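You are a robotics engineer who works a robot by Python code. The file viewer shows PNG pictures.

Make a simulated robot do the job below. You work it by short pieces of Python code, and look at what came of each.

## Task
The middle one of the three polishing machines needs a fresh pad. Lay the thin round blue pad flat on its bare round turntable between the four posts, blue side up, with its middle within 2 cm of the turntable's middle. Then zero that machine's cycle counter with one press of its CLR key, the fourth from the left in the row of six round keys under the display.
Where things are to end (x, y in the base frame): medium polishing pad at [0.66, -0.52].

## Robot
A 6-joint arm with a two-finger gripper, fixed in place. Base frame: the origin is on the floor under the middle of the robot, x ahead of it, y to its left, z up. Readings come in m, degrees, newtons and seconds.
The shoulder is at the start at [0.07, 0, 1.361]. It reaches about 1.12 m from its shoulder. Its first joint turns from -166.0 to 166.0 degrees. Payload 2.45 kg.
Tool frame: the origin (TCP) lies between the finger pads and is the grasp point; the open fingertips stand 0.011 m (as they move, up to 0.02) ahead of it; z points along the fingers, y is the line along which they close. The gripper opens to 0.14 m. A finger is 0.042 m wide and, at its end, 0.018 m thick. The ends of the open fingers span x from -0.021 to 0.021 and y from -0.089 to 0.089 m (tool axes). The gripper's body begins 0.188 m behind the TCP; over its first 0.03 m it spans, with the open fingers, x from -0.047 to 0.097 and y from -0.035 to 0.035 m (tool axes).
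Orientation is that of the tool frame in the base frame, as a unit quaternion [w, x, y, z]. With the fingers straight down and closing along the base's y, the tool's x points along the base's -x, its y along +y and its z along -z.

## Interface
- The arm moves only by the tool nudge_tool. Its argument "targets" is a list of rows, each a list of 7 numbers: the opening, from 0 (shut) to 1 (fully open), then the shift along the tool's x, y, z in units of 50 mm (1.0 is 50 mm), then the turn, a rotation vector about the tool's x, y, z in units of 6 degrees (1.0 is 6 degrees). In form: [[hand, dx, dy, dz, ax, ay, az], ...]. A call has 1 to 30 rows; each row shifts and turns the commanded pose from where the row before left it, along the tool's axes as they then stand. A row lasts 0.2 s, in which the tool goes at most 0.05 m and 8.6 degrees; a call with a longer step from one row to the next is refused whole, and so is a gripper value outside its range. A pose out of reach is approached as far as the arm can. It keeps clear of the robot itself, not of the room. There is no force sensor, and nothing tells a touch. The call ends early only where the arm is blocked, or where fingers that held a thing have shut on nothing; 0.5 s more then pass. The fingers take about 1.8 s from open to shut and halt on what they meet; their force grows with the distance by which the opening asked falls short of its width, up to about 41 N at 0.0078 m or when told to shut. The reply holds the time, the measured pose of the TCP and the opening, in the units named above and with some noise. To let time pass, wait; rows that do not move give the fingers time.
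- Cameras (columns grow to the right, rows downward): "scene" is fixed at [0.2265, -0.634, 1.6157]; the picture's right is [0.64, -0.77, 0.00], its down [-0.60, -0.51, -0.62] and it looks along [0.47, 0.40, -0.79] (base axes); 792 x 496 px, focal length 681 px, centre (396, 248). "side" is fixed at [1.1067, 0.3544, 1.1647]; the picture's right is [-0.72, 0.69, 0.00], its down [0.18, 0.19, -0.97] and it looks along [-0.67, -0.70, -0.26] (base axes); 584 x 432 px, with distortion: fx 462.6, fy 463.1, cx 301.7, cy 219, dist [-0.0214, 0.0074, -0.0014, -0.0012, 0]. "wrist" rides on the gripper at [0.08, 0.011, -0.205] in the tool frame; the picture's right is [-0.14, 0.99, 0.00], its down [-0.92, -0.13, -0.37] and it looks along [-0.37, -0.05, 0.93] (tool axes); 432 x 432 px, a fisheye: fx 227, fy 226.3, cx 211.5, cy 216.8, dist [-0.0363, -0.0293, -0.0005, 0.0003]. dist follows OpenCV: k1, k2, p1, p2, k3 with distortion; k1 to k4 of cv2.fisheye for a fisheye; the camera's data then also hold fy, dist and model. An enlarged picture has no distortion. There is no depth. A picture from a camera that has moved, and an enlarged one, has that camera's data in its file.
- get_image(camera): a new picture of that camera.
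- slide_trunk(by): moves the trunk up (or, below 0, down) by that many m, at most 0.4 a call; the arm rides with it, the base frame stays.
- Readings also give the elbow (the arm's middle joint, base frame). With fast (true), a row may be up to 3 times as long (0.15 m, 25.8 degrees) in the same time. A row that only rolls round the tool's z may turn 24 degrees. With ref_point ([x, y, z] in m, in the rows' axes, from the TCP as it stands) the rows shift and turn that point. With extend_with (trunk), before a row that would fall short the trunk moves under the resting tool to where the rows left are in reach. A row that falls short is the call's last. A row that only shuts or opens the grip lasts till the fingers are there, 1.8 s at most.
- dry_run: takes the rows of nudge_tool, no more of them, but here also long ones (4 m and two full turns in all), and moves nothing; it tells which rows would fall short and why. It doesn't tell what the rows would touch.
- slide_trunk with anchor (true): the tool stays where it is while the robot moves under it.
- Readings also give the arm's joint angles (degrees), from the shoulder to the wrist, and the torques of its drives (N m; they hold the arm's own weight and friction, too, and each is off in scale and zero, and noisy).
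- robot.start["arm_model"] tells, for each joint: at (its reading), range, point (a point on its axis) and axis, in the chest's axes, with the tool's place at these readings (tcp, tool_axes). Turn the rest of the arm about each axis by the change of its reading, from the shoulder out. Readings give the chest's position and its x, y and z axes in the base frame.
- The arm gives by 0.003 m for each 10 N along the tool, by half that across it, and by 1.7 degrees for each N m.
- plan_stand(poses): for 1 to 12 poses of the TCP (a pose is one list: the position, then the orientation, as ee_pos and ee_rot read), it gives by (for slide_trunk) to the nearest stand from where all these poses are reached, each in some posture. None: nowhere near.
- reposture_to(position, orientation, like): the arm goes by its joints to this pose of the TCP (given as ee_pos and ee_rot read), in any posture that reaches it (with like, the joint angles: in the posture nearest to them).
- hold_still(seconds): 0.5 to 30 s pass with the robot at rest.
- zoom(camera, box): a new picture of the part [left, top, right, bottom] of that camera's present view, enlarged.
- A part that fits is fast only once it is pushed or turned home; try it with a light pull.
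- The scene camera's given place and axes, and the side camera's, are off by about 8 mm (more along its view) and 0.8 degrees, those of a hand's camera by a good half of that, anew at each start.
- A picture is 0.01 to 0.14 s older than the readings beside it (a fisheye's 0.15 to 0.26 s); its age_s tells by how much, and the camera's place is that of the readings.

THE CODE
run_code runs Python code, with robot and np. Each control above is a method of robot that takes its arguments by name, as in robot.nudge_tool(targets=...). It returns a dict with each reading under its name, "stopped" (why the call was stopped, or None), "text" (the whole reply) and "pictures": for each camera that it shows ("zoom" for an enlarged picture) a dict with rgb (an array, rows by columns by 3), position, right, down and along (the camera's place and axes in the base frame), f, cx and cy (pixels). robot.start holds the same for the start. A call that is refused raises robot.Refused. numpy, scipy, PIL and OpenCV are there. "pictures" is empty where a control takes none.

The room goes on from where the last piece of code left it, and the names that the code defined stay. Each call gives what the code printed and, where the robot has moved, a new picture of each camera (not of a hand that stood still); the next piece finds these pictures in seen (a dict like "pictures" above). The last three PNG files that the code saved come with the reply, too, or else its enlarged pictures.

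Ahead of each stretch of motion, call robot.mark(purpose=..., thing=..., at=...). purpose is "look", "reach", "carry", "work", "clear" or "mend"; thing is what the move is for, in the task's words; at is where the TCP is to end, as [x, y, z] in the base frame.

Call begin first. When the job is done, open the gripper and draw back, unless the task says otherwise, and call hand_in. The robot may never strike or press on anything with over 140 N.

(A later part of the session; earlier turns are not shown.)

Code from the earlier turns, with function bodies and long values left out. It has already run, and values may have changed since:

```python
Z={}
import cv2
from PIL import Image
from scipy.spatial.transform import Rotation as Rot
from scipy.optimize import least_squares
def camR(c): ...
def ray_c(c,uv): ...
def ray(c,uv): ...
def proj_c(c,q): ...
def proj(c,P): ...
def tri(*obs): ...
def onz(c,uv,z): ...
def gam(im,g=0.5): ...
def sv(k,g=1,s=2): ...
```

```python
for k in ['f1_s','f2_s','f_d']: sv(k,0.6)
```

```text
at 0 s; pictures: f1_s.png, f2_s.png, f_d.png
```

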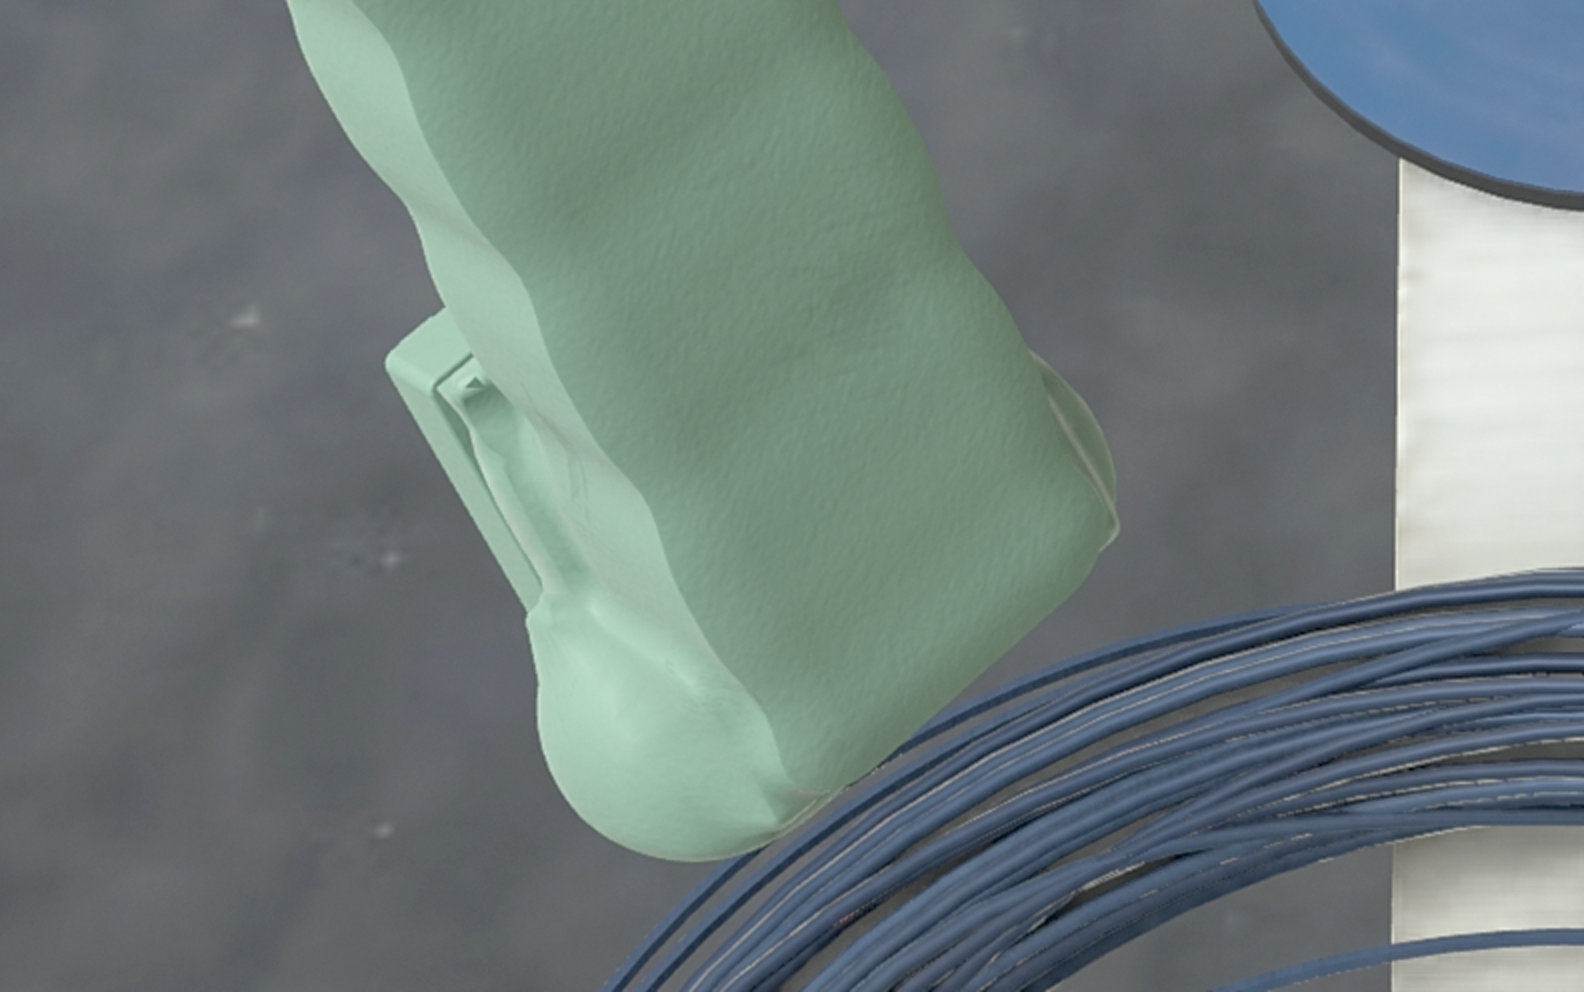

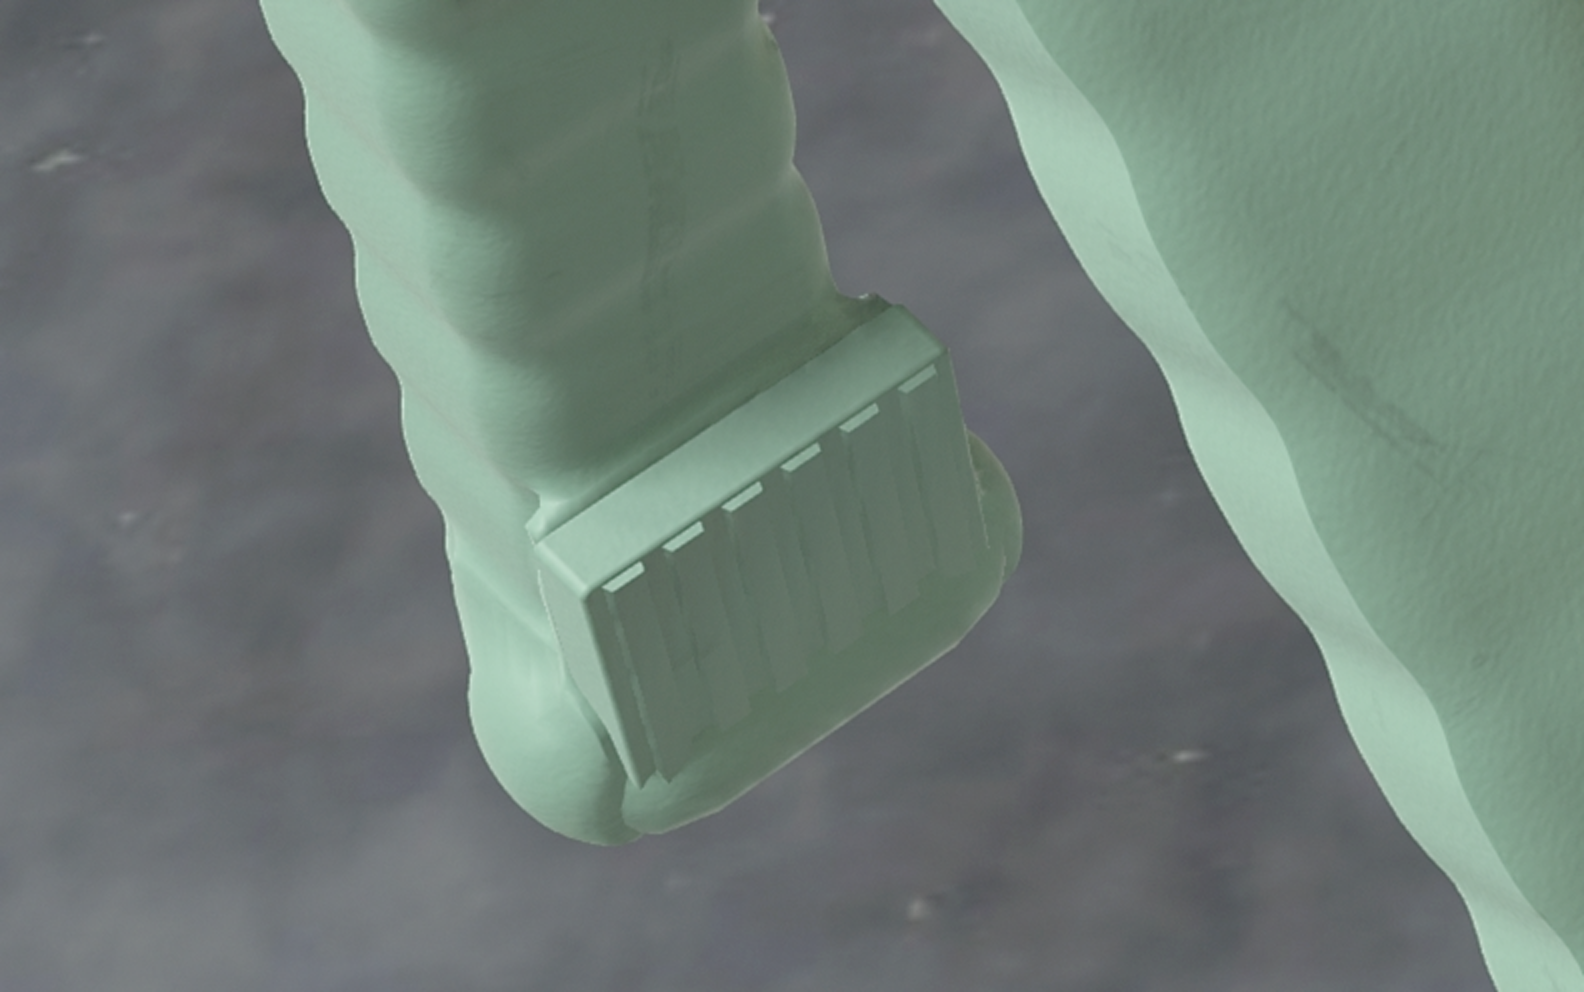

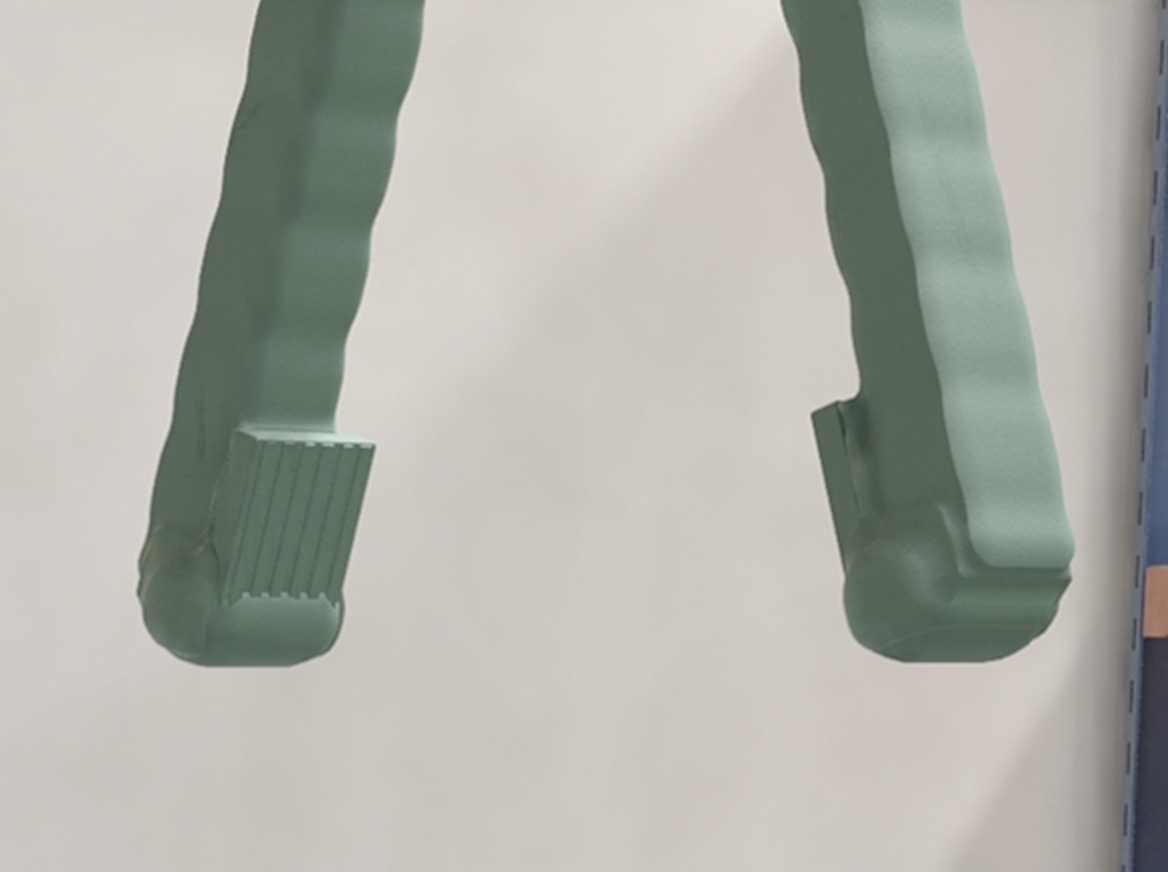

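```python
Z['w0']=robot.start['pictures']['wrist']
for k in ['f1_w','f2_w']: sv(k,1)
sv('w0',1,3)
```

```text
at 0 s; pictures: f1_w.png, f2_w.png, w0.png
```

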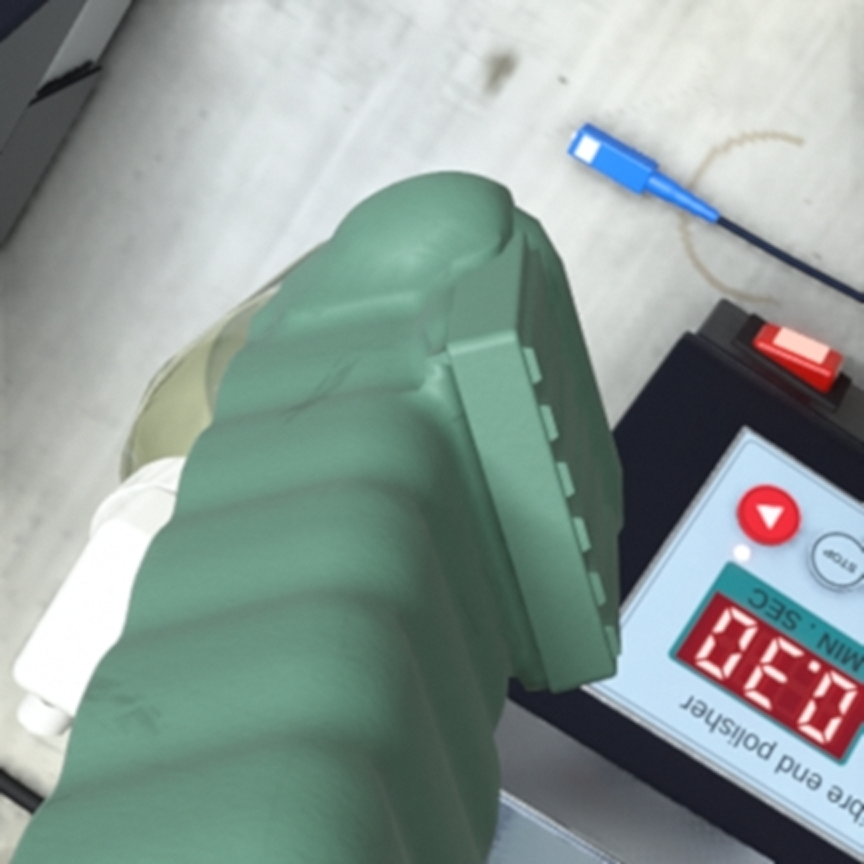

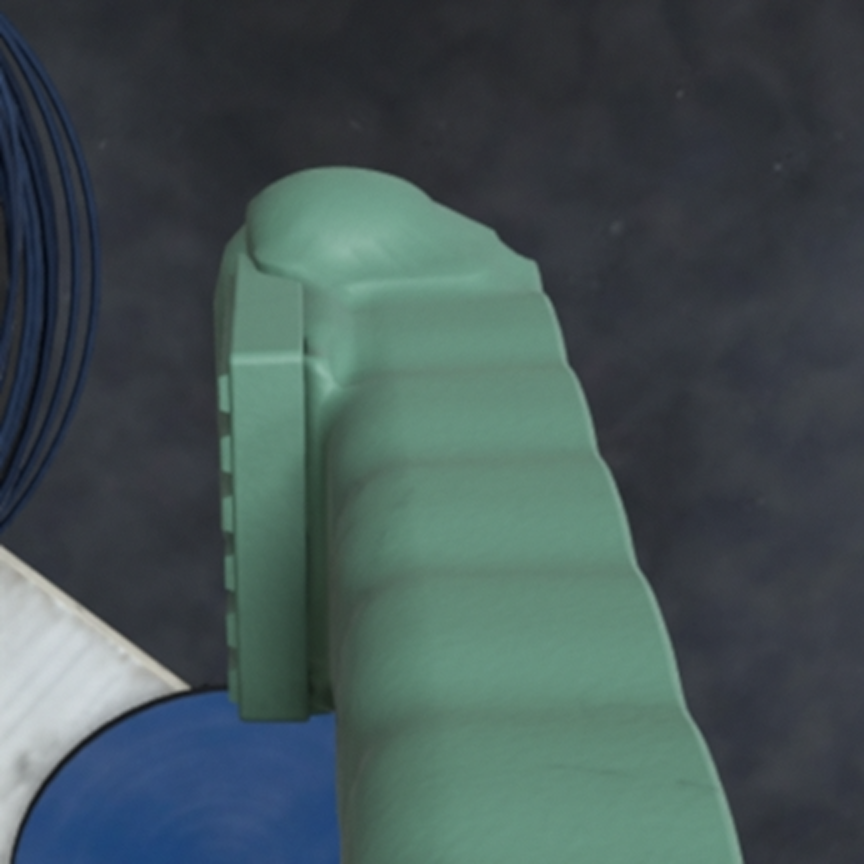

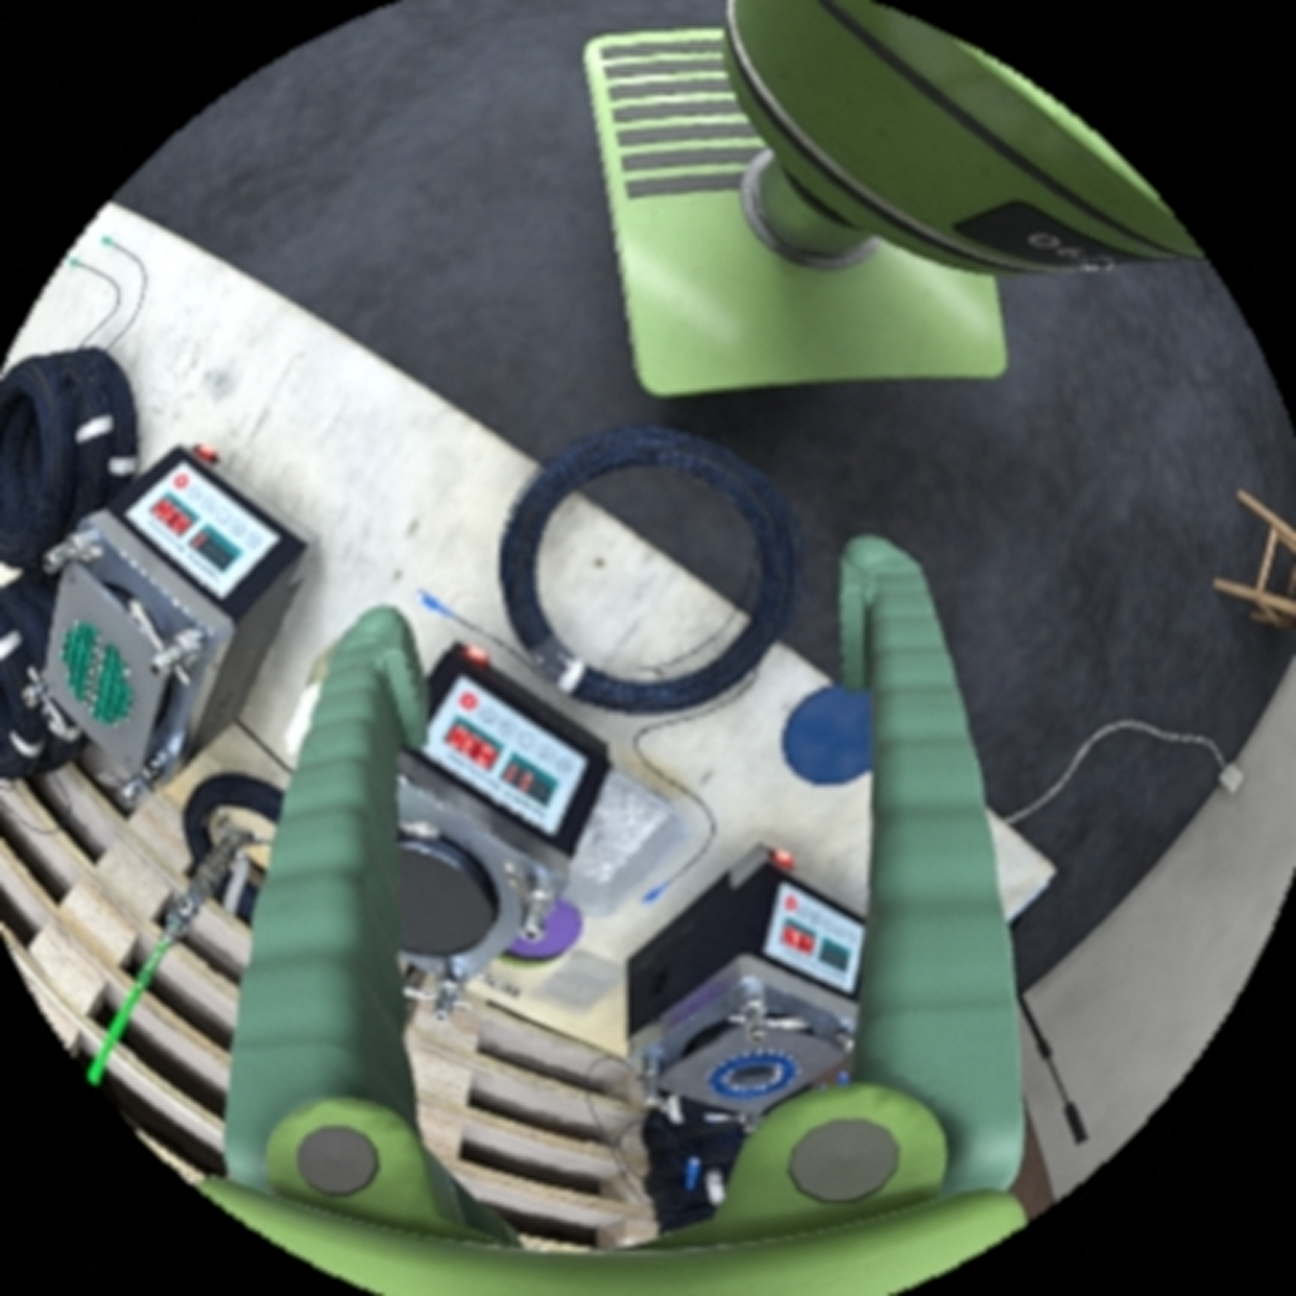

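```python
def camname(k): return {'s':'scene','d':'side','w':'wrist'}[k[-1]] if k!='w0' else 'wrist'
OBS=[]
def ob(name,k,u,v,s=2,sig=1.0): OBS.append((name,k,np.array([u,v])/s,sig))
for n,a,b,c in [('mTL',(766,118),(367,358),(660,632)),('mTR',(864,739),(524,147),None),('mBL',(552,306),(622,739),(772,381)),('mBR',(621,903),(743,484),(360,107)),
 ('mSPD',(599,332),(592,618),(704,398)),('mPLUS',(610,416),(613,574),(641,358)),('mMIN',(621,504),(633,537),(577,318)),('mCLR',(631,596),(652,500),(514,276)),('mSTOP',(643,689),(671,465),(449,233)),('mLED',(696,764),(649,382),(357,227))]:
    for k,p in zip(['pan_s','pan_d','m_w'],[a,b,c]):
        if p: ob(n,k,*p)
for n,a,b,c in [('lTL',(690,50),(469,516),(646,668)),('lTR',(768,503),(678,230),(298,457)),('lBL',(491,307),(699,819),None),('lBR',(548,759),(855,480),(342,187)),
 ('lPLUS',(542,365),(709,642),(576,397)),('lMIN',(551,431),(736,589),(528,366)),('lLED',(616,607),(775,415),(369,310))]:
    for k,p in zip(['l_s','l_d','l2_w'],[a,b,c]):
        if p: ob(n,k,*p)
ob('lFR','l_s',934,117);ob('lFR','l2_w',290,845)
ob('lscr','l_s',1059,376);ob('lscr','l2_w',162,677)
ob('lhole','l_s',1026,495);ob('lhole','l2_w',132,585)
ob('FL','tt_s',183,46,1);ob('FL','tt2_d',513,241);ob('FL','tt1_d',1113,181)
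ob('BL','tt_s',548,27,1);ob('BL','tt1_d',89,178)
ob('FR','fr_s',812,813);ob('FR','tt2_d',739,79)
ob('BR','tt_s',663,343,1);ob('BR','tt1_d',466,18)
ob('scrFL','fr_s',749,61);ob('scrFL','tt2_d',346,629)
ob('scrBL','fr_s',1400,23);ob('scrBL','tt1_d',287,564)
ob('levFR','tt2_d',805,254,sig=2);ob('levFR','m_w',261,654,sig=2);ob('levFR','fr_s',560,545,sig=4)
ob('levFL','fr_s',416,227,sig=1.5);ob('levFL','m_w',499,741,sig=2);ob('levFL','tt2_d',815,318,sig=4)
ob('conn','pan_d',866,620,sig=1.5);ob('conn','f1_w',586,148,sig=1.5)
# finger pad corners, tool frame signs (sx,sy)
FOBS=[((1,-1),'f1_s',(386,362)),((1,1),'f2_s',(586,594)),((-1,1),'f2_s',(947,349)),((1,-1),'f_d',(375,444)),((-1,-1),'f_d',(261,440)),((-1,1),'f_d',(811,413)),
 ((1,-1),'f1_w',(517,334)),((-1,-1),'f1_w',(615,678)),((1,1),'f2_w',(232,358)),((-1,1),'f2_w',(241,721))]
P0=np.array([0.3624,-0.2831,1.174]);R0=np.diag([-1.,1,-1])
CN=['scene','side','wrist']
CAL={n:np.zeros(6) for n in CN}
def cor(c,x):
    R=camR(c);d=dict(c);Rn=R@Rot.from_rotvec(x[:3]).as_matrix()
    d['position']=c['position']+R@x[3:];d['right'],d['down'],d['along']=Rn.T;return d
def C(k): return cor(Z[k],CAL[camname(k)])
LEVEL=[['FL','BL','FR','BR','lFR'],['mTL','mTR','lTL','lTR'],['mBL','mBR','lBL','lBR'],['mSPD','mPLUS','mMIN','mCLR','mSTOP','lPLUS','lMIN'],['scrFL','scrBL','lscr'],['mLED','lLED']]
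EXTRA=[]
def solve(verbose=True):
    names=sorted({o[0] for o in OBS})
    X0=np.array([tri(*[(C(k),uv) for n,k,uv,s in OBS if n==m])[0] for m in names])
    def res(x):
        cal={n:x[6*i:6*i+6] for i,n in enumerate(CN)}
        f=x[18:21];X=dict(zip(names,x[21:].reshape(-1,3)))
        cc={}
        def G(k):
            if k not in cc: cc[k]=cor(Z[k],cal[camname(k)])
            return cc[k]
        r=[(proj(G(k),X[n])[0]-uv)/s for n,k,uv,s in OBS]
        r+=[(proj(G(k),P0+R0@(f*[sg[0],sg[1],1]))[0]-np.array(uv)/2)/(2.0 if k[-1]=='s' else 1.3) for sg,k,uv in FOBS]
        for n in CN:
            m=0.55 if n=='wrist' else 1
            r.append(cal[n]/(m*np.array([0.009,0.009,0.009,0.005,0.005,0.008])))
        for L in LEVEL:
            z=np.array([X[n][2] for n in L]);r.append((z-z.mean())/0.0003)
        for e in EXTRA: r.append(np.ravel(e(G,X,f)))
        return np.concatenate(r)
    s=least_squares(res,np.r_[np.concatenate([CAL[n] for n in CN]),0.016,0.062,-0.025,X0.ravel()],x_scale=0.01)
    sd=np.sqrt(np.diag(np.linalg.inv(s.jac.T@s.jac)))
    for i,n in enumerate(CN): CAL[n]=s.x[6*i:6*i+6];print(n,np.degrees(CAL[n][:3]),CAL[n][3:],'sd',np.degrees(sd[6*i:6*i+3]),sd[6*i+3:6*i+6])
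    print('finger',s.x[18:21],sd[18:21],'cost',s.cost,len(s.fun)-len(s.x))
    X=dict(zip(names,s.x[21:].reshape(-1,3)))
    if verbose:
        for n,e in zip(names,sd[21:].reshape(-1,3)): print(n,X[n],e)
    for i,o in enumerate(OBS+FOBS):
        if np.abs(s.fun[2*i:2*i+2]).max()>1.5: print('big',o[:2],s.fun[2*i:2*i+2])
    return X,s
X,s=solve()
```

```text
scene [ 0.3078 -0.1052 -0.1521] [-0.0028  0.0018  0.0008] sd [0.0974 0.1199 0.0856] [0.0017 0.0019 0.0039]
side [ 0.5825 -0.0442  0.2207] [-0.0031  0.0031  0.    ] sd [0.0766 0.1019 0.1053] [0.0019 0.0036 0.006 ]
wrist [ 0.4077 -0.2102  0.1148] [0.0026 0.0057 0.0022] sd [0.1034 0.1127 0.0728] [0.0004 0.0011 0.0028]
finger [ 0.0158  0.0626 -0.0309] [0.0001 0.0005 0.003 ] cost 13.734681164693919 107
BL [ 0.7786 -0.5235  0.9975] [0.0028 0.0019 0.0035]
BR [ 0.6653 -0.6333  0.9975] [0.0021 0.0025 0.0035]
FL [ 0.6652 -0.4062  0.9976] [0.002  0.0012 0.0034]
FR [ 0.5515 -0.5167  0.9974] [0.0013 0.0017 0.0035]
conn [ 0.4431 -0.5071  0.7591] [0.0012 0.002  0.0046]
lBL [ 0.9024 -0.0788  0.8182] [0.0036 0.0018 0.0042]
lBR [ 0.8005 -0.1795  0.8181] [0.003  0.0013 0.0042]
lFR [ 0.8431 -0.2335  0.9975] [0.0032 0.0011 0.0035]
lLED [ 0.8235 -0.1787  0.8463] [0.0031 0.0013 0.0041]
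lMIN [ 0.8648 -0.1273  0.8358] [0.0034 0.0016 0.0041]
lPLUS [ 0.8802 -0.1122  0.8358] [0.0035 0.0016 0.0041]
lTL [ 0.933  -0.1095  0.8914] [0.0038 0.0017 0.0039]
lTR [ 0.8312 -0.2104  0.8915] [0.0031 0.0012 0.0039]
levFL [ 0.6057 -0.414   0.9755] [0.0018 0.0012 0.0036]
levFR [ 0.575  -0.4619  0.9753] [0.0016 0.0015 0.0036]
lhole [ 0.8431 -0.2638  0.9187] [0.0034 0.0012 0.004 ]
lscr [ 0.8582 -0.2588  0.9365] [0.0033 0.0011 0.0037]
mBL [ 0.6116 -0.3628  0.8183] [0.0018 0.0011 0.0042]
mBR [ 0.5089 -0.4625  0.8183] [0.0012 0.0015 0.0042]
mCLR [ 0.5581 -0.4259  0.8358] [0.0015 0.0013 0.0041]
mLED [ 0.5323 -0.462   0.8463] [0.0013 0.0015 0.0041]
mMIN [ 0.5738 -0.4109  0.8358] [0.0015 0.0013 0.0041]
mPLUS [ 0.5892 -0.3957  0.8359] [0.0016 0.0012 0.0041]
mSPD [ 0.6047 -0.3805  0.8356] [0.0017 0.0011 0.0041]
mSTOP [ 0.5426 -0.441   0.8358] [0.0014 0.0014 0.0041]
mTL [ 0.642  -0.3934  0.8913] [0.0019 0.0012 0.0039]
mTR [ 0.539  -0.4936  0.8914] [0.0013 0.0016 0.0039]
scrBL [ 0.7639 -0.4984  0.9365] [0.0027 0.0017 0.0037]
scrFL [ 0.6898 -0.4223  0.9364] [0.0022 0.0013 0.0037]
at 0 s; pictures: none, as the robot has not moved
```

```python
def e_tip(G,X,f):
    return [(proj(G('f_d'),P0+R0@[0,-0.079,0.011])[0,1]-333)/2,(proj(G('f_d'),P0+R0@[0,0.079,0.011])[0,1]-331)/2]
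EXTRA[:]=[e_tip]
X,s=solve()
def blue_contour(k):
    im=Z[k]['rgb'].astype(float)
    m=((im[...,2]-im[...,0]>28)&(im[...,2]>65)).astype(np.uint8)
    m=cv2.morphologyEx(m,cv2.MORPH_OPEN,np.ones((5,5)))
    cs,_=cv2.findContours(m,cv2.RETR_EXTERNAL,cv2.CHAIN_APPROX_NONE)
    return max(cs,key=cv2.contourArea)[:,0].astype(float)+0.5
def fitcirc(obs,x0):
    def r(x): return np.concatenate([np.linalg.norm(onz(C(k),p,x[2])[:,:2]-x[:2],axis=1)-x[3] for k,p in obs])
    s=least_squares(r,x0,loss='soft_l1',f_scale=0.0005);return s.x,np.std(s.fun)
PADOBS=[('pad_s',blue_contour('pad_s')),('pad_d',blue_contour('pad_d'))]
pad,e=fitcirc(PADOBS,[0.66,-0.1,0.75,0.06]);print('pad',pad,e)
for zt in [pad[2]-0.004,pad[2]-0.005,pad[2]-0.006]:
    a=np.linspace(0,2*np.pi,720);cir=np.c_[pad[0]+pad[3]*np.cos(a),pad[1]+pad[3]*np.sin(a),a*0+zt]
    print(zt,proj(C('pad_d'),cir)[:,1].max(),proj(C('pad_s'),cir)[:,1].max())
    print(onz(C('pad_s'),[(276.5,5),(272,490)],zt),onz(C('pad_d'),[(384.5,20),(418,430)],zt))
sv('pad_d',0.6);sv('pad_s',0.6)
```

```text
scene [ 0.289  -0.1121 -0.1515] [-0.0025  0.0031  0.0018] sd [0.0946 0.1188 0.0852] [0.0017 0.001  0.0036]
side [ 0.5675 -0.0573  0.2155] [-0.003   0.0054 -0.0005] sd [0.0742 0.1006 0.1031] [0.0019 0.0021 0.006 ]
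wrist [ 0.4217 -0.2233  0.116 ] [0.0027 0.0049 0.004 ] sd [0.1008 0.1111 0.0727] [0.0004 0.0004 0.0016]
finger [ 0.0158  0.0627 -0.0286] [0.0001 0.0004 0.0006] cost 14.063629435781577 109
BL [ 0.7791 -0.5239  0.995 ] [0.0027 0.0018 0.0014]
BR [ 0.6656 -0.6339  0.9949] [0.002  0.0024 0.0014]
FL [ 0.6655 -0.4064  0.9951] [0.002  0.0012 0.0013]
FR [ 0.5517 -0.5171  0.9949] [0.0013 0.0016 0.0013]
conn [ 0.443  -0.5075  0.7561] [0.0011 0.0019 0.0028]
lBL [ 0.9029 -0.0787  0.8154] [0.0035 0.0018 0.0023]
lBR [ 0.8009 -0.1795  0.8153] [0.0029 0.0013 0.0023]
lFR [ 0.8436 -0.2335  0.995 ] [0.0031 0.0011 0.0014]
lLED [ 0.8239 -0.1787  0.8436] [0.003  0.0013 0.0022]
lMIN [ 0.8652 -0.1272  0.8331] [0.0033 0.0016 0.0022]
lPLUS [ 0.8806 -0.1121  0.833 ] [0.0034 0.0016 0.0022]
lTL [ 0.9334 -0.1094  0.8887] [0.0037 0.0017 0.0019]
lTR [ 0.8316 -0.2104  0.8888] [0.0031 0.0012 0.0019]
levFL [ 0.6059 -0.4142  0.973 ] [0.0017 0.0012 0.0017]
levFR [ 0.5752 -0.4622  0.9727] [0.0016 0.0015 0.0015]
lhole [ 0.8436 -0.2639  0.916 ] [0.0033 0.0012 0.0022]
lscr [ 0.8587 -0.2589  0.9339] [0.0032 0.0011 0.0017]
mBL [ 0.6118 -0.363   0.8155] [0.0017 0.0011 0.0023]
mBR [ 0.509  -0.4629  0.8155] [0.0012 0.0015 0.0023]
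mCLR [ 0.5582 -0.4262  0.833 ] [0.0014 0.0013 0.0022]
mLED [ 0.5324 -0.4623  0.8435] [0.0013 0.0014 0.0022]
mMIN [ 0.5739 -0.4111  0.833 ] [0.0015 0.0012 0.0022]
mPLUS [ 0.5893 -0.396   0.8331] [0.0016 0.0012 0.0022]
mSPD [ 0.6049 -0.3807  0.8328] [0.0017 0.0011 0.0022]
mSTOP [ 0.5427 -0.4412  0.833 ] [0.0014 0.0013 0.0022]
mTL [ 0.6423 -0.3936  0.8886] [0.0019 0.0011 0.0019]
mTR [ 0.5392 -0.4939  0.8887] [0.0013 0.0016 0.0019]
scrBL [ 0.7644 -0.4987  0.9339] [0.0026 0.0017 0.0017]
scrFL [ 0.6901 -0.4225  0.9338] [0.0022 0.0013 0.0017]
pad [ 0.6604 -0.102   0.7536  0.063 ] 0.00019445896187249057
0.7496442754757228 335.92893805902065 417.70409445989696
[[ 0.7144  0.0065  0.7496]
 [ 0.5716 -0.1367  0.7496]] [[ 0.5393 -0.169   0.7496]
 [ 0.7073 -0.0006  0.7496]]
0.7486442754757228 338.85415400538864 419.55778827207433
[[ 0.715   0.0072  0.7486]
 [ 0.572  -0.1362  0.7486]] [[ 0.5379 -0.1702  0.7486]
 [ 0.7063 -0.0014  0.7486]]
0.7476442754757228 341.77715189846197 421.40873885377334
[[ 0.7156  0.008   0.7476]
 [ 0.5724 -0.1356  0.7476]] [[ 0.5365 -0.1715  0.7476]
 [ 0.7053 -0.0023  0.7476]]
at 0 s; pictures: pad_d.png, pad_s.png
```

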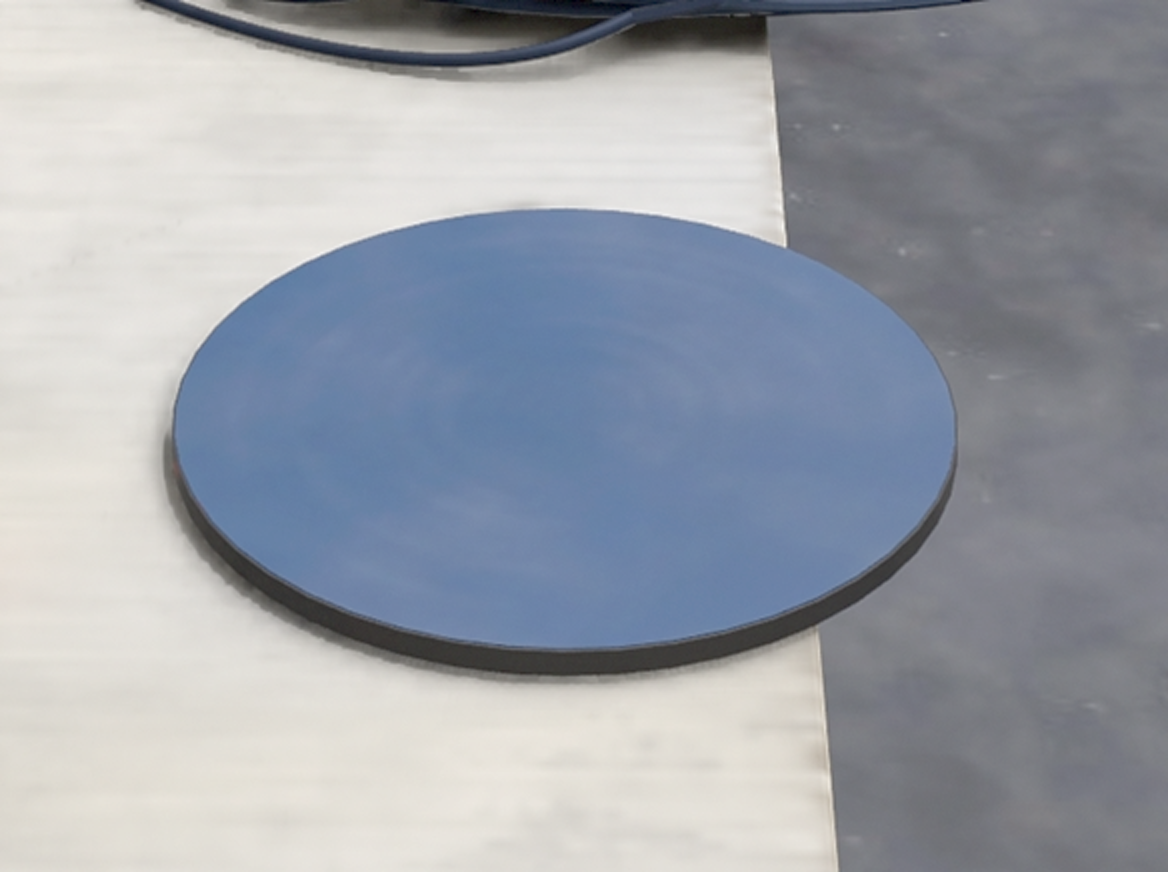

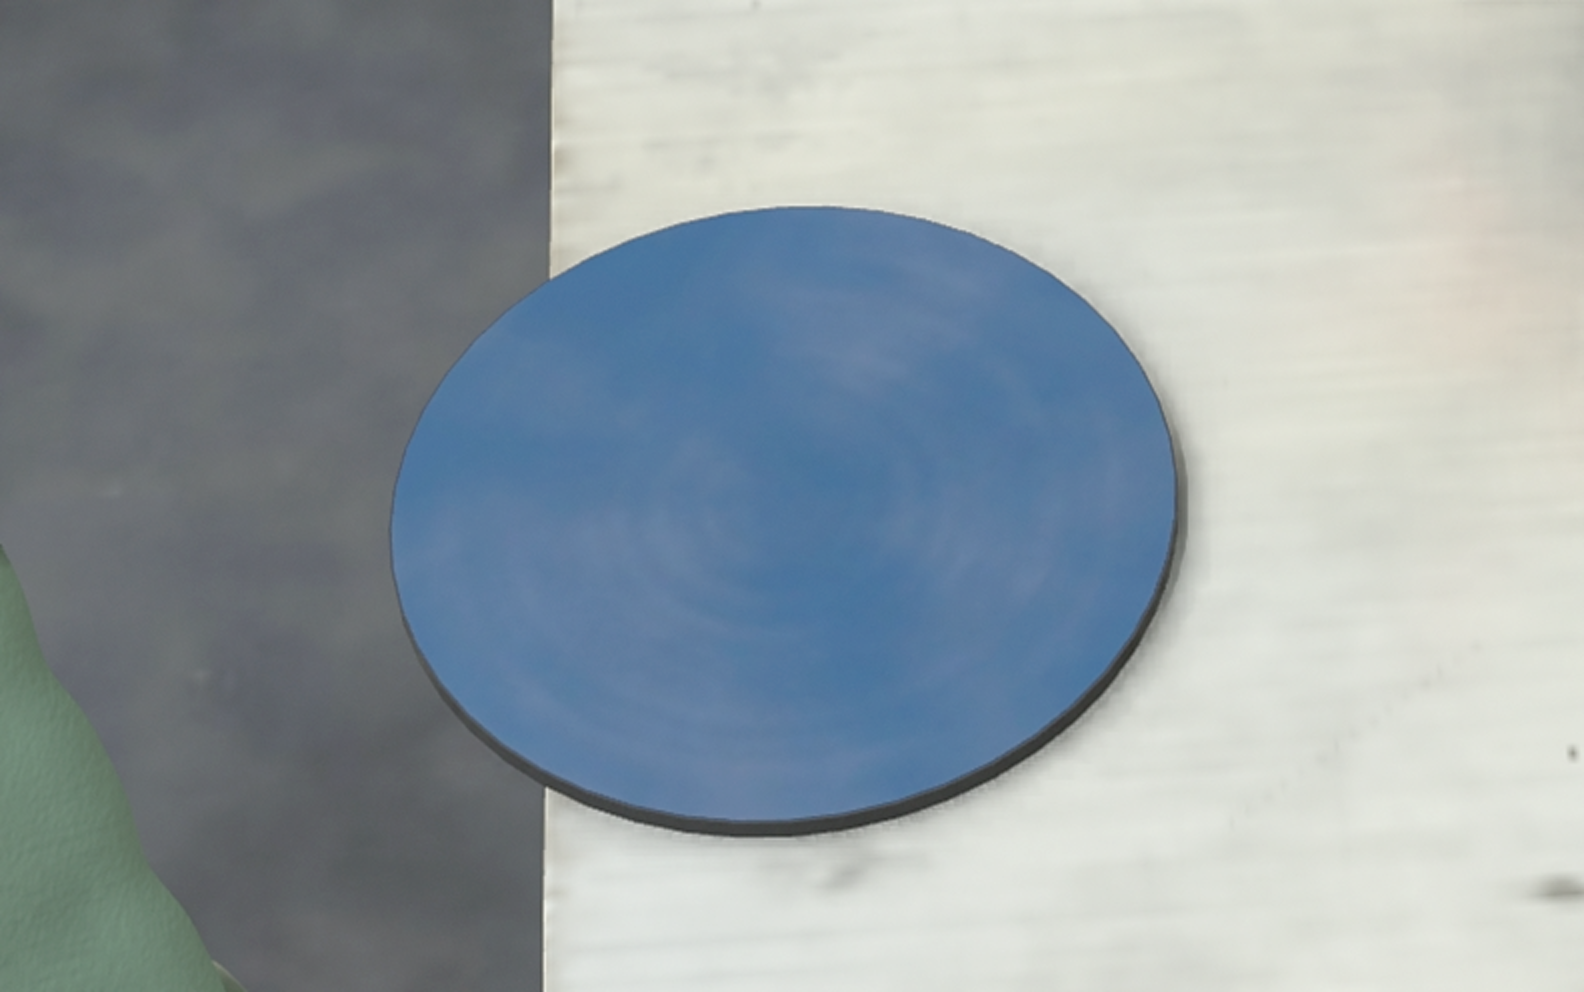

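```python
h=lambda L:np.array(L,float)/2
OUT=[('fr_s',h([(1150,46),(1000,70),(900,120),(800,210),(750,320),(745,400),(1300,60),(1450,118),(1560,195),(1300,861),(1100,828),(900,693),(1500,820)])),('tt1_d',h([(343,366),(400,403),(500,418),(650,424),(800,418),(900,246),(700,252),(500,286)]))]
INN=[('fr_s',h([(1160,74),(1000,100),(900,153),(820,245),(780,370),(1300,90),(1450,152),(1560,238)])),('tt1_d',h([(382,358),(420,322),(500,297),(700,262),(900,255)]))]
print(fitcirc(OUT,[0.665,-0.52,0.955,0.073]))
print(fitcirc(INN,[0.665,-0.52,0.955,0.066]))
FLO=[('fr_s',h([(1160,86),(1000,112),(900,165),(1300,102),(1450,165),(1560,253)])),('tt1_d',h([(420,336),(500,309),(700,273),(900,266)]))]
print(fitcirc(FLO,[0.665,-0.52,0.955,0.066]))
def mframe():
    global M0,MU,MV
    M0=np.mean([X[n] for n in ['FL','FR','BL','BR']],0);M0[2]=0
    u=X['BL']+X['BR']-X['FL']-X['FR'];u[2]=0;u/=np.linalg.norm(u)
    v=X['BL']+X['FL']-X['BR']-X['FR'];v[2]=0;v/=np.linalg.norm(v)
    MU=u+np.cross(v,[0,0,1]);MU/=np.linalg.norm(MU);MV=np.cross([0,0,1],MU)
mframe()
def toM(p): p=np.array(p)-M0;return np.stack([p@MU,p@MV,p[...,2]],-1)
def frM(u,v,z): return M0+u*MU+v*MV+[0,0,z]
print(M0,MU,MV)
for n in X:
    if n[0]!='l' or n[:3]=='lev': print(n,toM(X[n]))
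zl=X['levFR'][2]
print('FR lever outline',toM(onz(C('fr_s'),h([(545,560),(570,538),(610,555),(640,590),(690,700),(740,790),(550,610),(600,675)]),zl)))
print('FL lever outline',toM(onz(C('fr_s'),h([(400,215),(430,242),(470,215),(500,170),(410,165)]),zl)))
print('BL lever',toM(onz(C('tt_s'),[(620,150),(500,22),(645,245),(647,428),(275,450)],zl)))
print('plate edge',toM(onz(C('fr_s'),h([(450,100),(500,350),(600,970)]),X['scrFL'][2])))
print('pivots',[R0.T@(onz(C('w0'),[uv],z)[0]-P0) for uv in [(338/3,1160/3),(845/3,1160/3)] for z in [1.345,1.35,1.355]])
```

```text
(array([ 0.6664, -0.521 ,  0.9536,  0.071 ]), np.float64(0.0008821281154567422))
(array([ 0.6662, -0.5208,  0.9532,  0.0655]), np.float64(0.0006329756063186045))
(array([ 0.666 , -0.5214,  0.9509,  0.0654]), np.float64(0.000725397307714244))
[ 0.6655 -0.5203  0.    ] [ 0.6966 -0.7174  0.    ] [ 0.7174  0.6966 -0.    ]
BL [0.0817 0.079  0.995 ]
BR [ 0.0816 -0.079   0.9949]
FL [-0.0817  0.0794  0.9951]
FR [-0.0816 -0.0794  0.9949]
conn [-0.1641 -0.1507  0.7561]
levFL [-0.1176  0.0312  0.973 ]
levFR [-0.1046 -0.0243  0.9727]
mBL [-0.1503  0.0711  0.8155]
mBR [-0.1502 -0.0723  0.8155]
mCLR [-0.1422 -0.0114  0.833 ]
mLED [-0.1344 -0.0551  0.8435]
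mMIN [-0.1421  0.0104  0.833 ]
mPLUS [-0.1423  0.032   0.8331]
mSPD [-0.1423  0.0538  0.8328]
mSTOP [-0.1422 -0.033   0.833 ]
mTL [-0.1071  0.0716  0.8886]
mTR [-0.1069 -0.0723  0.8887]
scrBL [0.0534 0.086  0.9339]
scrFL [-0.053   0.0858  0.9338]
FR lever outline [[-0.1068 -0.0261  0.9727]
 [-0.1027 -0.0228  0.9727]
 [-0.0975 -0.0259  0.9727]
 [-0.0942 -0.0318  0.9727]
 [-0.09   -0.0496  0.9727]
 [-0.0855 -0.0639  0.9727]
 [-0.1073 -0.0342  0.9727]
 [-0.1019 -0.0449  0.9727]]
FL lever outline [[-0.1196  0.0337  0.9727]
 [-0.1158  0.0286  0.9727]
 [-0.1092  0.033   0.9727]
 [-0.1036  0.0408  0.9727]
 [-0.1169  0.0426  0.9727]]
BL lever [[ 0.1045  0.0263  0.9727]
 [ 0.0714  0.1004  0.9727]
 [ 0.1    -0.0219  0.9727]
 [ 0.0743 -0.1037  0.9727]
 [-0.0724 -0.103   0.9727]]
plate edge [[-0.1022  0.0814  0.9338]
 [-0.1009  0.0338  0.9338]
 [-0.1016 -0.0705  0.9338]]
pivots [array([-0.0041, -0.0367, -0.171 ]), array([ 0.0083, -0.0286, -0.176 ]), array([ 0.0208, -0.0205, -0.181 ]), array([-0.0044,  0.0267, -0.171 ]), array([ 0.0081,  0.0246, -0.176 ]), array([ 0.0207,  0.0224, -0.181 ])]
at 0 s; pictures: none, as the robot has not moved
```

```python
AM=robot.start['arm_model']
def fk(q,chest=np.array([0.04,0,1.361])):
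    R=np.eye(3);t=np.zeros(3);pts=[]
    for i in range(7):
        p=np.array(AM['point'][i]);a=np.array(AM['axis'][i]);pts.append(R@p+t+chest)
        Ri=Rot.from_rotvec(a*np.radians(q[i]-AM['at'][i])).as_matrix()
        t=t+R@(p-Ri@p);R=R@Ri
    return R@np.array(AM['tcp'])+t+chest,R@np.array(AM['tool_axes']).T,np.array(pts)
def ik(p,R,q0,chest=np.array([0.04,0,1.361])):
    def r(q):
        a,b,_=fk(q,chest);return np.r_[a-p,0.3*Rot.from_matrix(b@R.T).as_rotvec(),1e-6*(q-q0)]
    s=least_squares(r,q0);return s.x,np.linalg.norm(s.fun[:6])
def ori(head,pitch,side=-1):
    # heading (deg, base), pitch down (deg); side=-1: camera on the right
    a,b=np.radians([head,pitch]);z=np.array([np.cos(a)*np.cos(b),np.sin(a)*np.cos(b),-np.sin(b)])
    x=side*np.array([-np.sin(a),np.cos(a),0]);return np.c_[x,np.cross(z,x),z]
from scipy.spatial.transform import Slerp
HM=np.degrees(np.arctan2(MU[1],MU[0]));print(HM)
TU=np.array([1,-1,0])/2**.5;TV=np.array([1,1,0])/2**.5
G=np.r_[pad[:2],0.7515]-0.0635*TU
for side in (-1,1):
    W=[(P0,R0),(G-0.06*TU,ori(-45,0,side)),(G,ori(-45,0,side)),(frM(-0.094,0,1.03),ori(HM,2,side)),(frM(-0.094,0,0.957),ori(HM,2,side)),(frM(-0.17,0,0.975),ori(HM,4,side)),(frM(-0.16,-0.01,0.85),ori(HM+30,10,side)),(frM(-0.16,-0.01,0.85),ori(HM-30,10,side))]
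    q=np.array(AM['at']);print('side',side)
    for (a,Ra),(b,Rb) in zip(W,W[1:]):
        sl=Slerp([0,1],Rot.from_matrix([Ra,Rb]))
        for t in np.linspace(0,1,8)[1:]: q,e=ik(a+(b-a)*t,sl(t).as_matrix(),q)
        print(b,q.round(1),round(e,4),fk(q)[2][[3,5]].round(3).tolist())
```

```text
-45.84295353928507
side -1
[ 0.5731 -0.0147  0.7515] [-37.4 116.8   0.   69.8 -97.6  90.9  96.6] 0.0 [[0.351, 0.214, 1.138], [0.347, 0.212, 0.752]]
[ 0.6155 -0.0571  0.7515] [ -27.9  116.8   -0.    67.9 -107.    91.4   94.5] 0.0 [[0.382, 0.165, 1.138], [0.389, 0.169, 0.752]]
[ 0.6    -0.4529  1.03  ] [  36.    75.6   -0.   115.3 -170.1   98.7   91.9] 0.0 [[0.404, -0.243, 1.426], [0.377, -0.223, 1.041]]
[ 0.6    -0.4529  0.957 ] [  36.    85.7    0.   105.9 -170.1   99.4   92. ] 0.0 [[0.408, -0.246, 1.352], [0.377, -0.223, 0.968]]
[ 0.5471 -0.3983  0.975 ] [  33.6   83.7   -0.   119.1 -167.1  108.3   95. ] 0.0 [[0.418, -0.231, 1.367], [0.325, -0.169, 0.997]]
[ 0.5468 -0.4125  0.85  ] [  62.    94.4   -0.    97.8 -225.3   88.5   81.2] 0.0 [[0.263, -0.363, 1.289], [0.244, -0.327, 0.906]]
[ 0.5468 -0.4125  0.85  ] [  15.    94.1   -0.    91.6 -119.9   82.8   95. ] 0.0 [[0.468, -0.106, 1.292], [0.47, -0.107, 0.906]]
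side 1
[ 0.5731 -0.0147  0.7515] [-37.4 116.8  -0.   69.8 262.5  90.9 -83.4] 0.0 [[0.351, 0.214, 1.138], [0.347, 0.212, 0.752]]
[ 0.6155 -0.0571  0.7515] [-27.9 116.8  -0.   67.9 253.   91.4 -85.5] 0.0 [[0.382, 0.165, 1.138], [0.389, 0.169, 0.752]]
[ 0.6    -0.4529  1.03  ] [ 36.   75.6  -0.  115.3 189.9  98.7 -88.1] 0.0 [[0.404, -0.243, 1.426], [0.377, -0.223, 1.041]]
[ 0.6    -0.4529  0.957 ] [ 36.   85.7  -0.  105.9 190.   99.4 -88. ] 0.0 [[0.408, -0.246, 1.352], [0.377, -0.223, 0.968]]
[ 0.5471 -0.3983  0.975 ] [ 33.6  83.7  -0.  119.1 192.9 108.3 -85. ] 0.0 [[0.418, -0.231, 1.367], [0.325, -0.169, 0.997]]
[ 0.5468 -0.4125  0.85  ] [ 62.   94.4  -0.   97.8 134.7  88.5 -98.8] 0.0 [[0.263, -0.363, 1.289], [0.244, -0.327, 0.906]]
[ 0.5468 -0.4125  0.85  ] [ 15.   94.1  -0.   91.6 240.1  82.8 -85. ] 0.0 [[0.468, -0.106, 1.292], [0.47, -0.107, 0.906]]
at 0 s; pictures: none, as the robot has not moved
```

```python
def quat(R): x,y,z,w=Rot.from_matrix(R).as_quat();return [float(w),float(x),float(y),float(z)]
def Rq(q): return Rot.from_quat([q[1],q[2],q[3],q[0]]).as_matrix()
PRE=G-0.085*TU+[0,0,0.03]
W=[(PRE,ori(-45,0)),(G-0.04*TU,ori(-45,0)),(G,ori(-45,0)),(frM(-0.094,0,1.03),ori(HM,2)),(frM(-0.094,0,0.957),ori(HM,2)),(frM(-0.17,0,0.975),ori(HM,4)),(frM(-0.16,-0.01,0.85),ori(HM+30,10))]
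print(robot.plan_stand(poses=[list(map(float,p))+quat(R) for p,R in W]))
q=np.array([-37,110,0,75,82,-91,-83.])
QS=[]
for p,R in W:
    q,e=ik(p,R,q);QS.append(q);print(p,q.round(1),round(e,4))
q0=np.array(AM['at'])
for t in np.linspace(0,1,11):
    p,R,pts=fk(q0+(QS[0]-q0)*t);print(round(t,1),p,'f',p+R@[0,0.089,0.011],p+R@[0,-0.089,0.011],'z',R[:,2])
```

```text
{'stopped': None, 'text': 'by: -0.1', 'by': -0.1, 'pictures': {}}
[0.5554 0.003  0.7815] [-41.5 112.2  -0.   77.3  86.6 -90.6 -80.5] 0.0
[ 0.5872 -0.0288  0.7515] [-34.2 116.8   0.   69.3  79.2 -91.2 -83.9] 0.0
[ 0.6155 -0.0571  0.7515] [-27.9 116.9   0.   67.9  73.  -91.4 -85.5] 0.0
[ 0.6    -0.4529  1.03  ] [ 36.   75.6  -0.  115.3   9.9 -98.7 -88.1] 0.0
[ 0.6    -0.4529  0.957 ] [ 36.   85.7  -0.  105.9  10.  -99.4 -88. ] 0.0
[ 0.5471 -0.3983  0.975 ] [  33.6   83.7   -0.   119.1   12.9 -108.3  -85. ] 0.0
[ 0.5468 -0.4125  0.85  ] [ 62.   94.4  -0.   97.8 -45.3 -88.5 -98.8] 0.0
0.0 [ 0.3623 -0.283   1.1743] f [ 0.3623 -0.194   1.1633] [ 0.3623 -0.372   1.1633] z [ 0.  0. -1.]
0.1 [ 0.487  -0.2703  1.1269] f [ 0.4816 -0.1819  1.1124] [ 0.4959 -0.3592  1.1197] z [ 0.1587 -0.0277 -0.9869]
0.2 [ 0.5956 -0.2407  1.0767] f [ 0.5874 -0.1537  1.0568] [ 0.6101 -0.3292  1.0757] z [ 0.2911 -0.0649 -0.9545]
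0.3 [ 0.6813 -0.2     1.0226] f [ 0.6726 -0.115   0.9954] [ 0.6988 -0.2877  1.0297] z [ 0.3958 -0.1212 -0.9103]
0.4 [ 0.7398 -0.154   0.9653] f [ 0.7319 -0.0724  0.929 ] [ 0.758  -0.2401  0.9827] z [ 0.4749 -0.2005 -0.8569]
0.5 [ 0.7685 -0.1083  0.9078] f [ 0.7623 -0.0322  0.8608] [ 0.7864 -0.191   0.9375] z [ 0.5327 -0.3012 -0.7909]
0.6 [ 0.7679 -0.0676  0.855 ] f [ 0.7635 -0.0002  0.796 ] [ 0.7849 -0.1442  0.8985] z [ 0.5753 -0.416  -0.7042]
0.7 [ 0.7409 -0.0356  0.812 ] f [0.7384 0.0191 0.741 ] [ 0.7568 -0.1021  0.8701] z [ 0.6099 -0.5327 -0.5867]
0.8 [ 0.6924 -0.014   0.784 ] f [0.6921 0.0236 0.7025] [ 0.7069 -0.0655  0.8559] z [ 0.6425 -0.6341 -0.4303]
0.9 [ 0.6287 -0.0019  0.7737] f [0.6315 0.0144 0.6856] [ 0.6407 -0.0336  0.8567] z [ 0.676  -0.6992 -0.2327]
1.0 [0.5554 0.003  0.7815] f [ 0.5632 -0.0048  0.6925] [ 0.5632 -0.0048  0.8705] z [ 0.7071 -0.7071  0.    ]
at 0 s; pictures: scene, wrist, side
```

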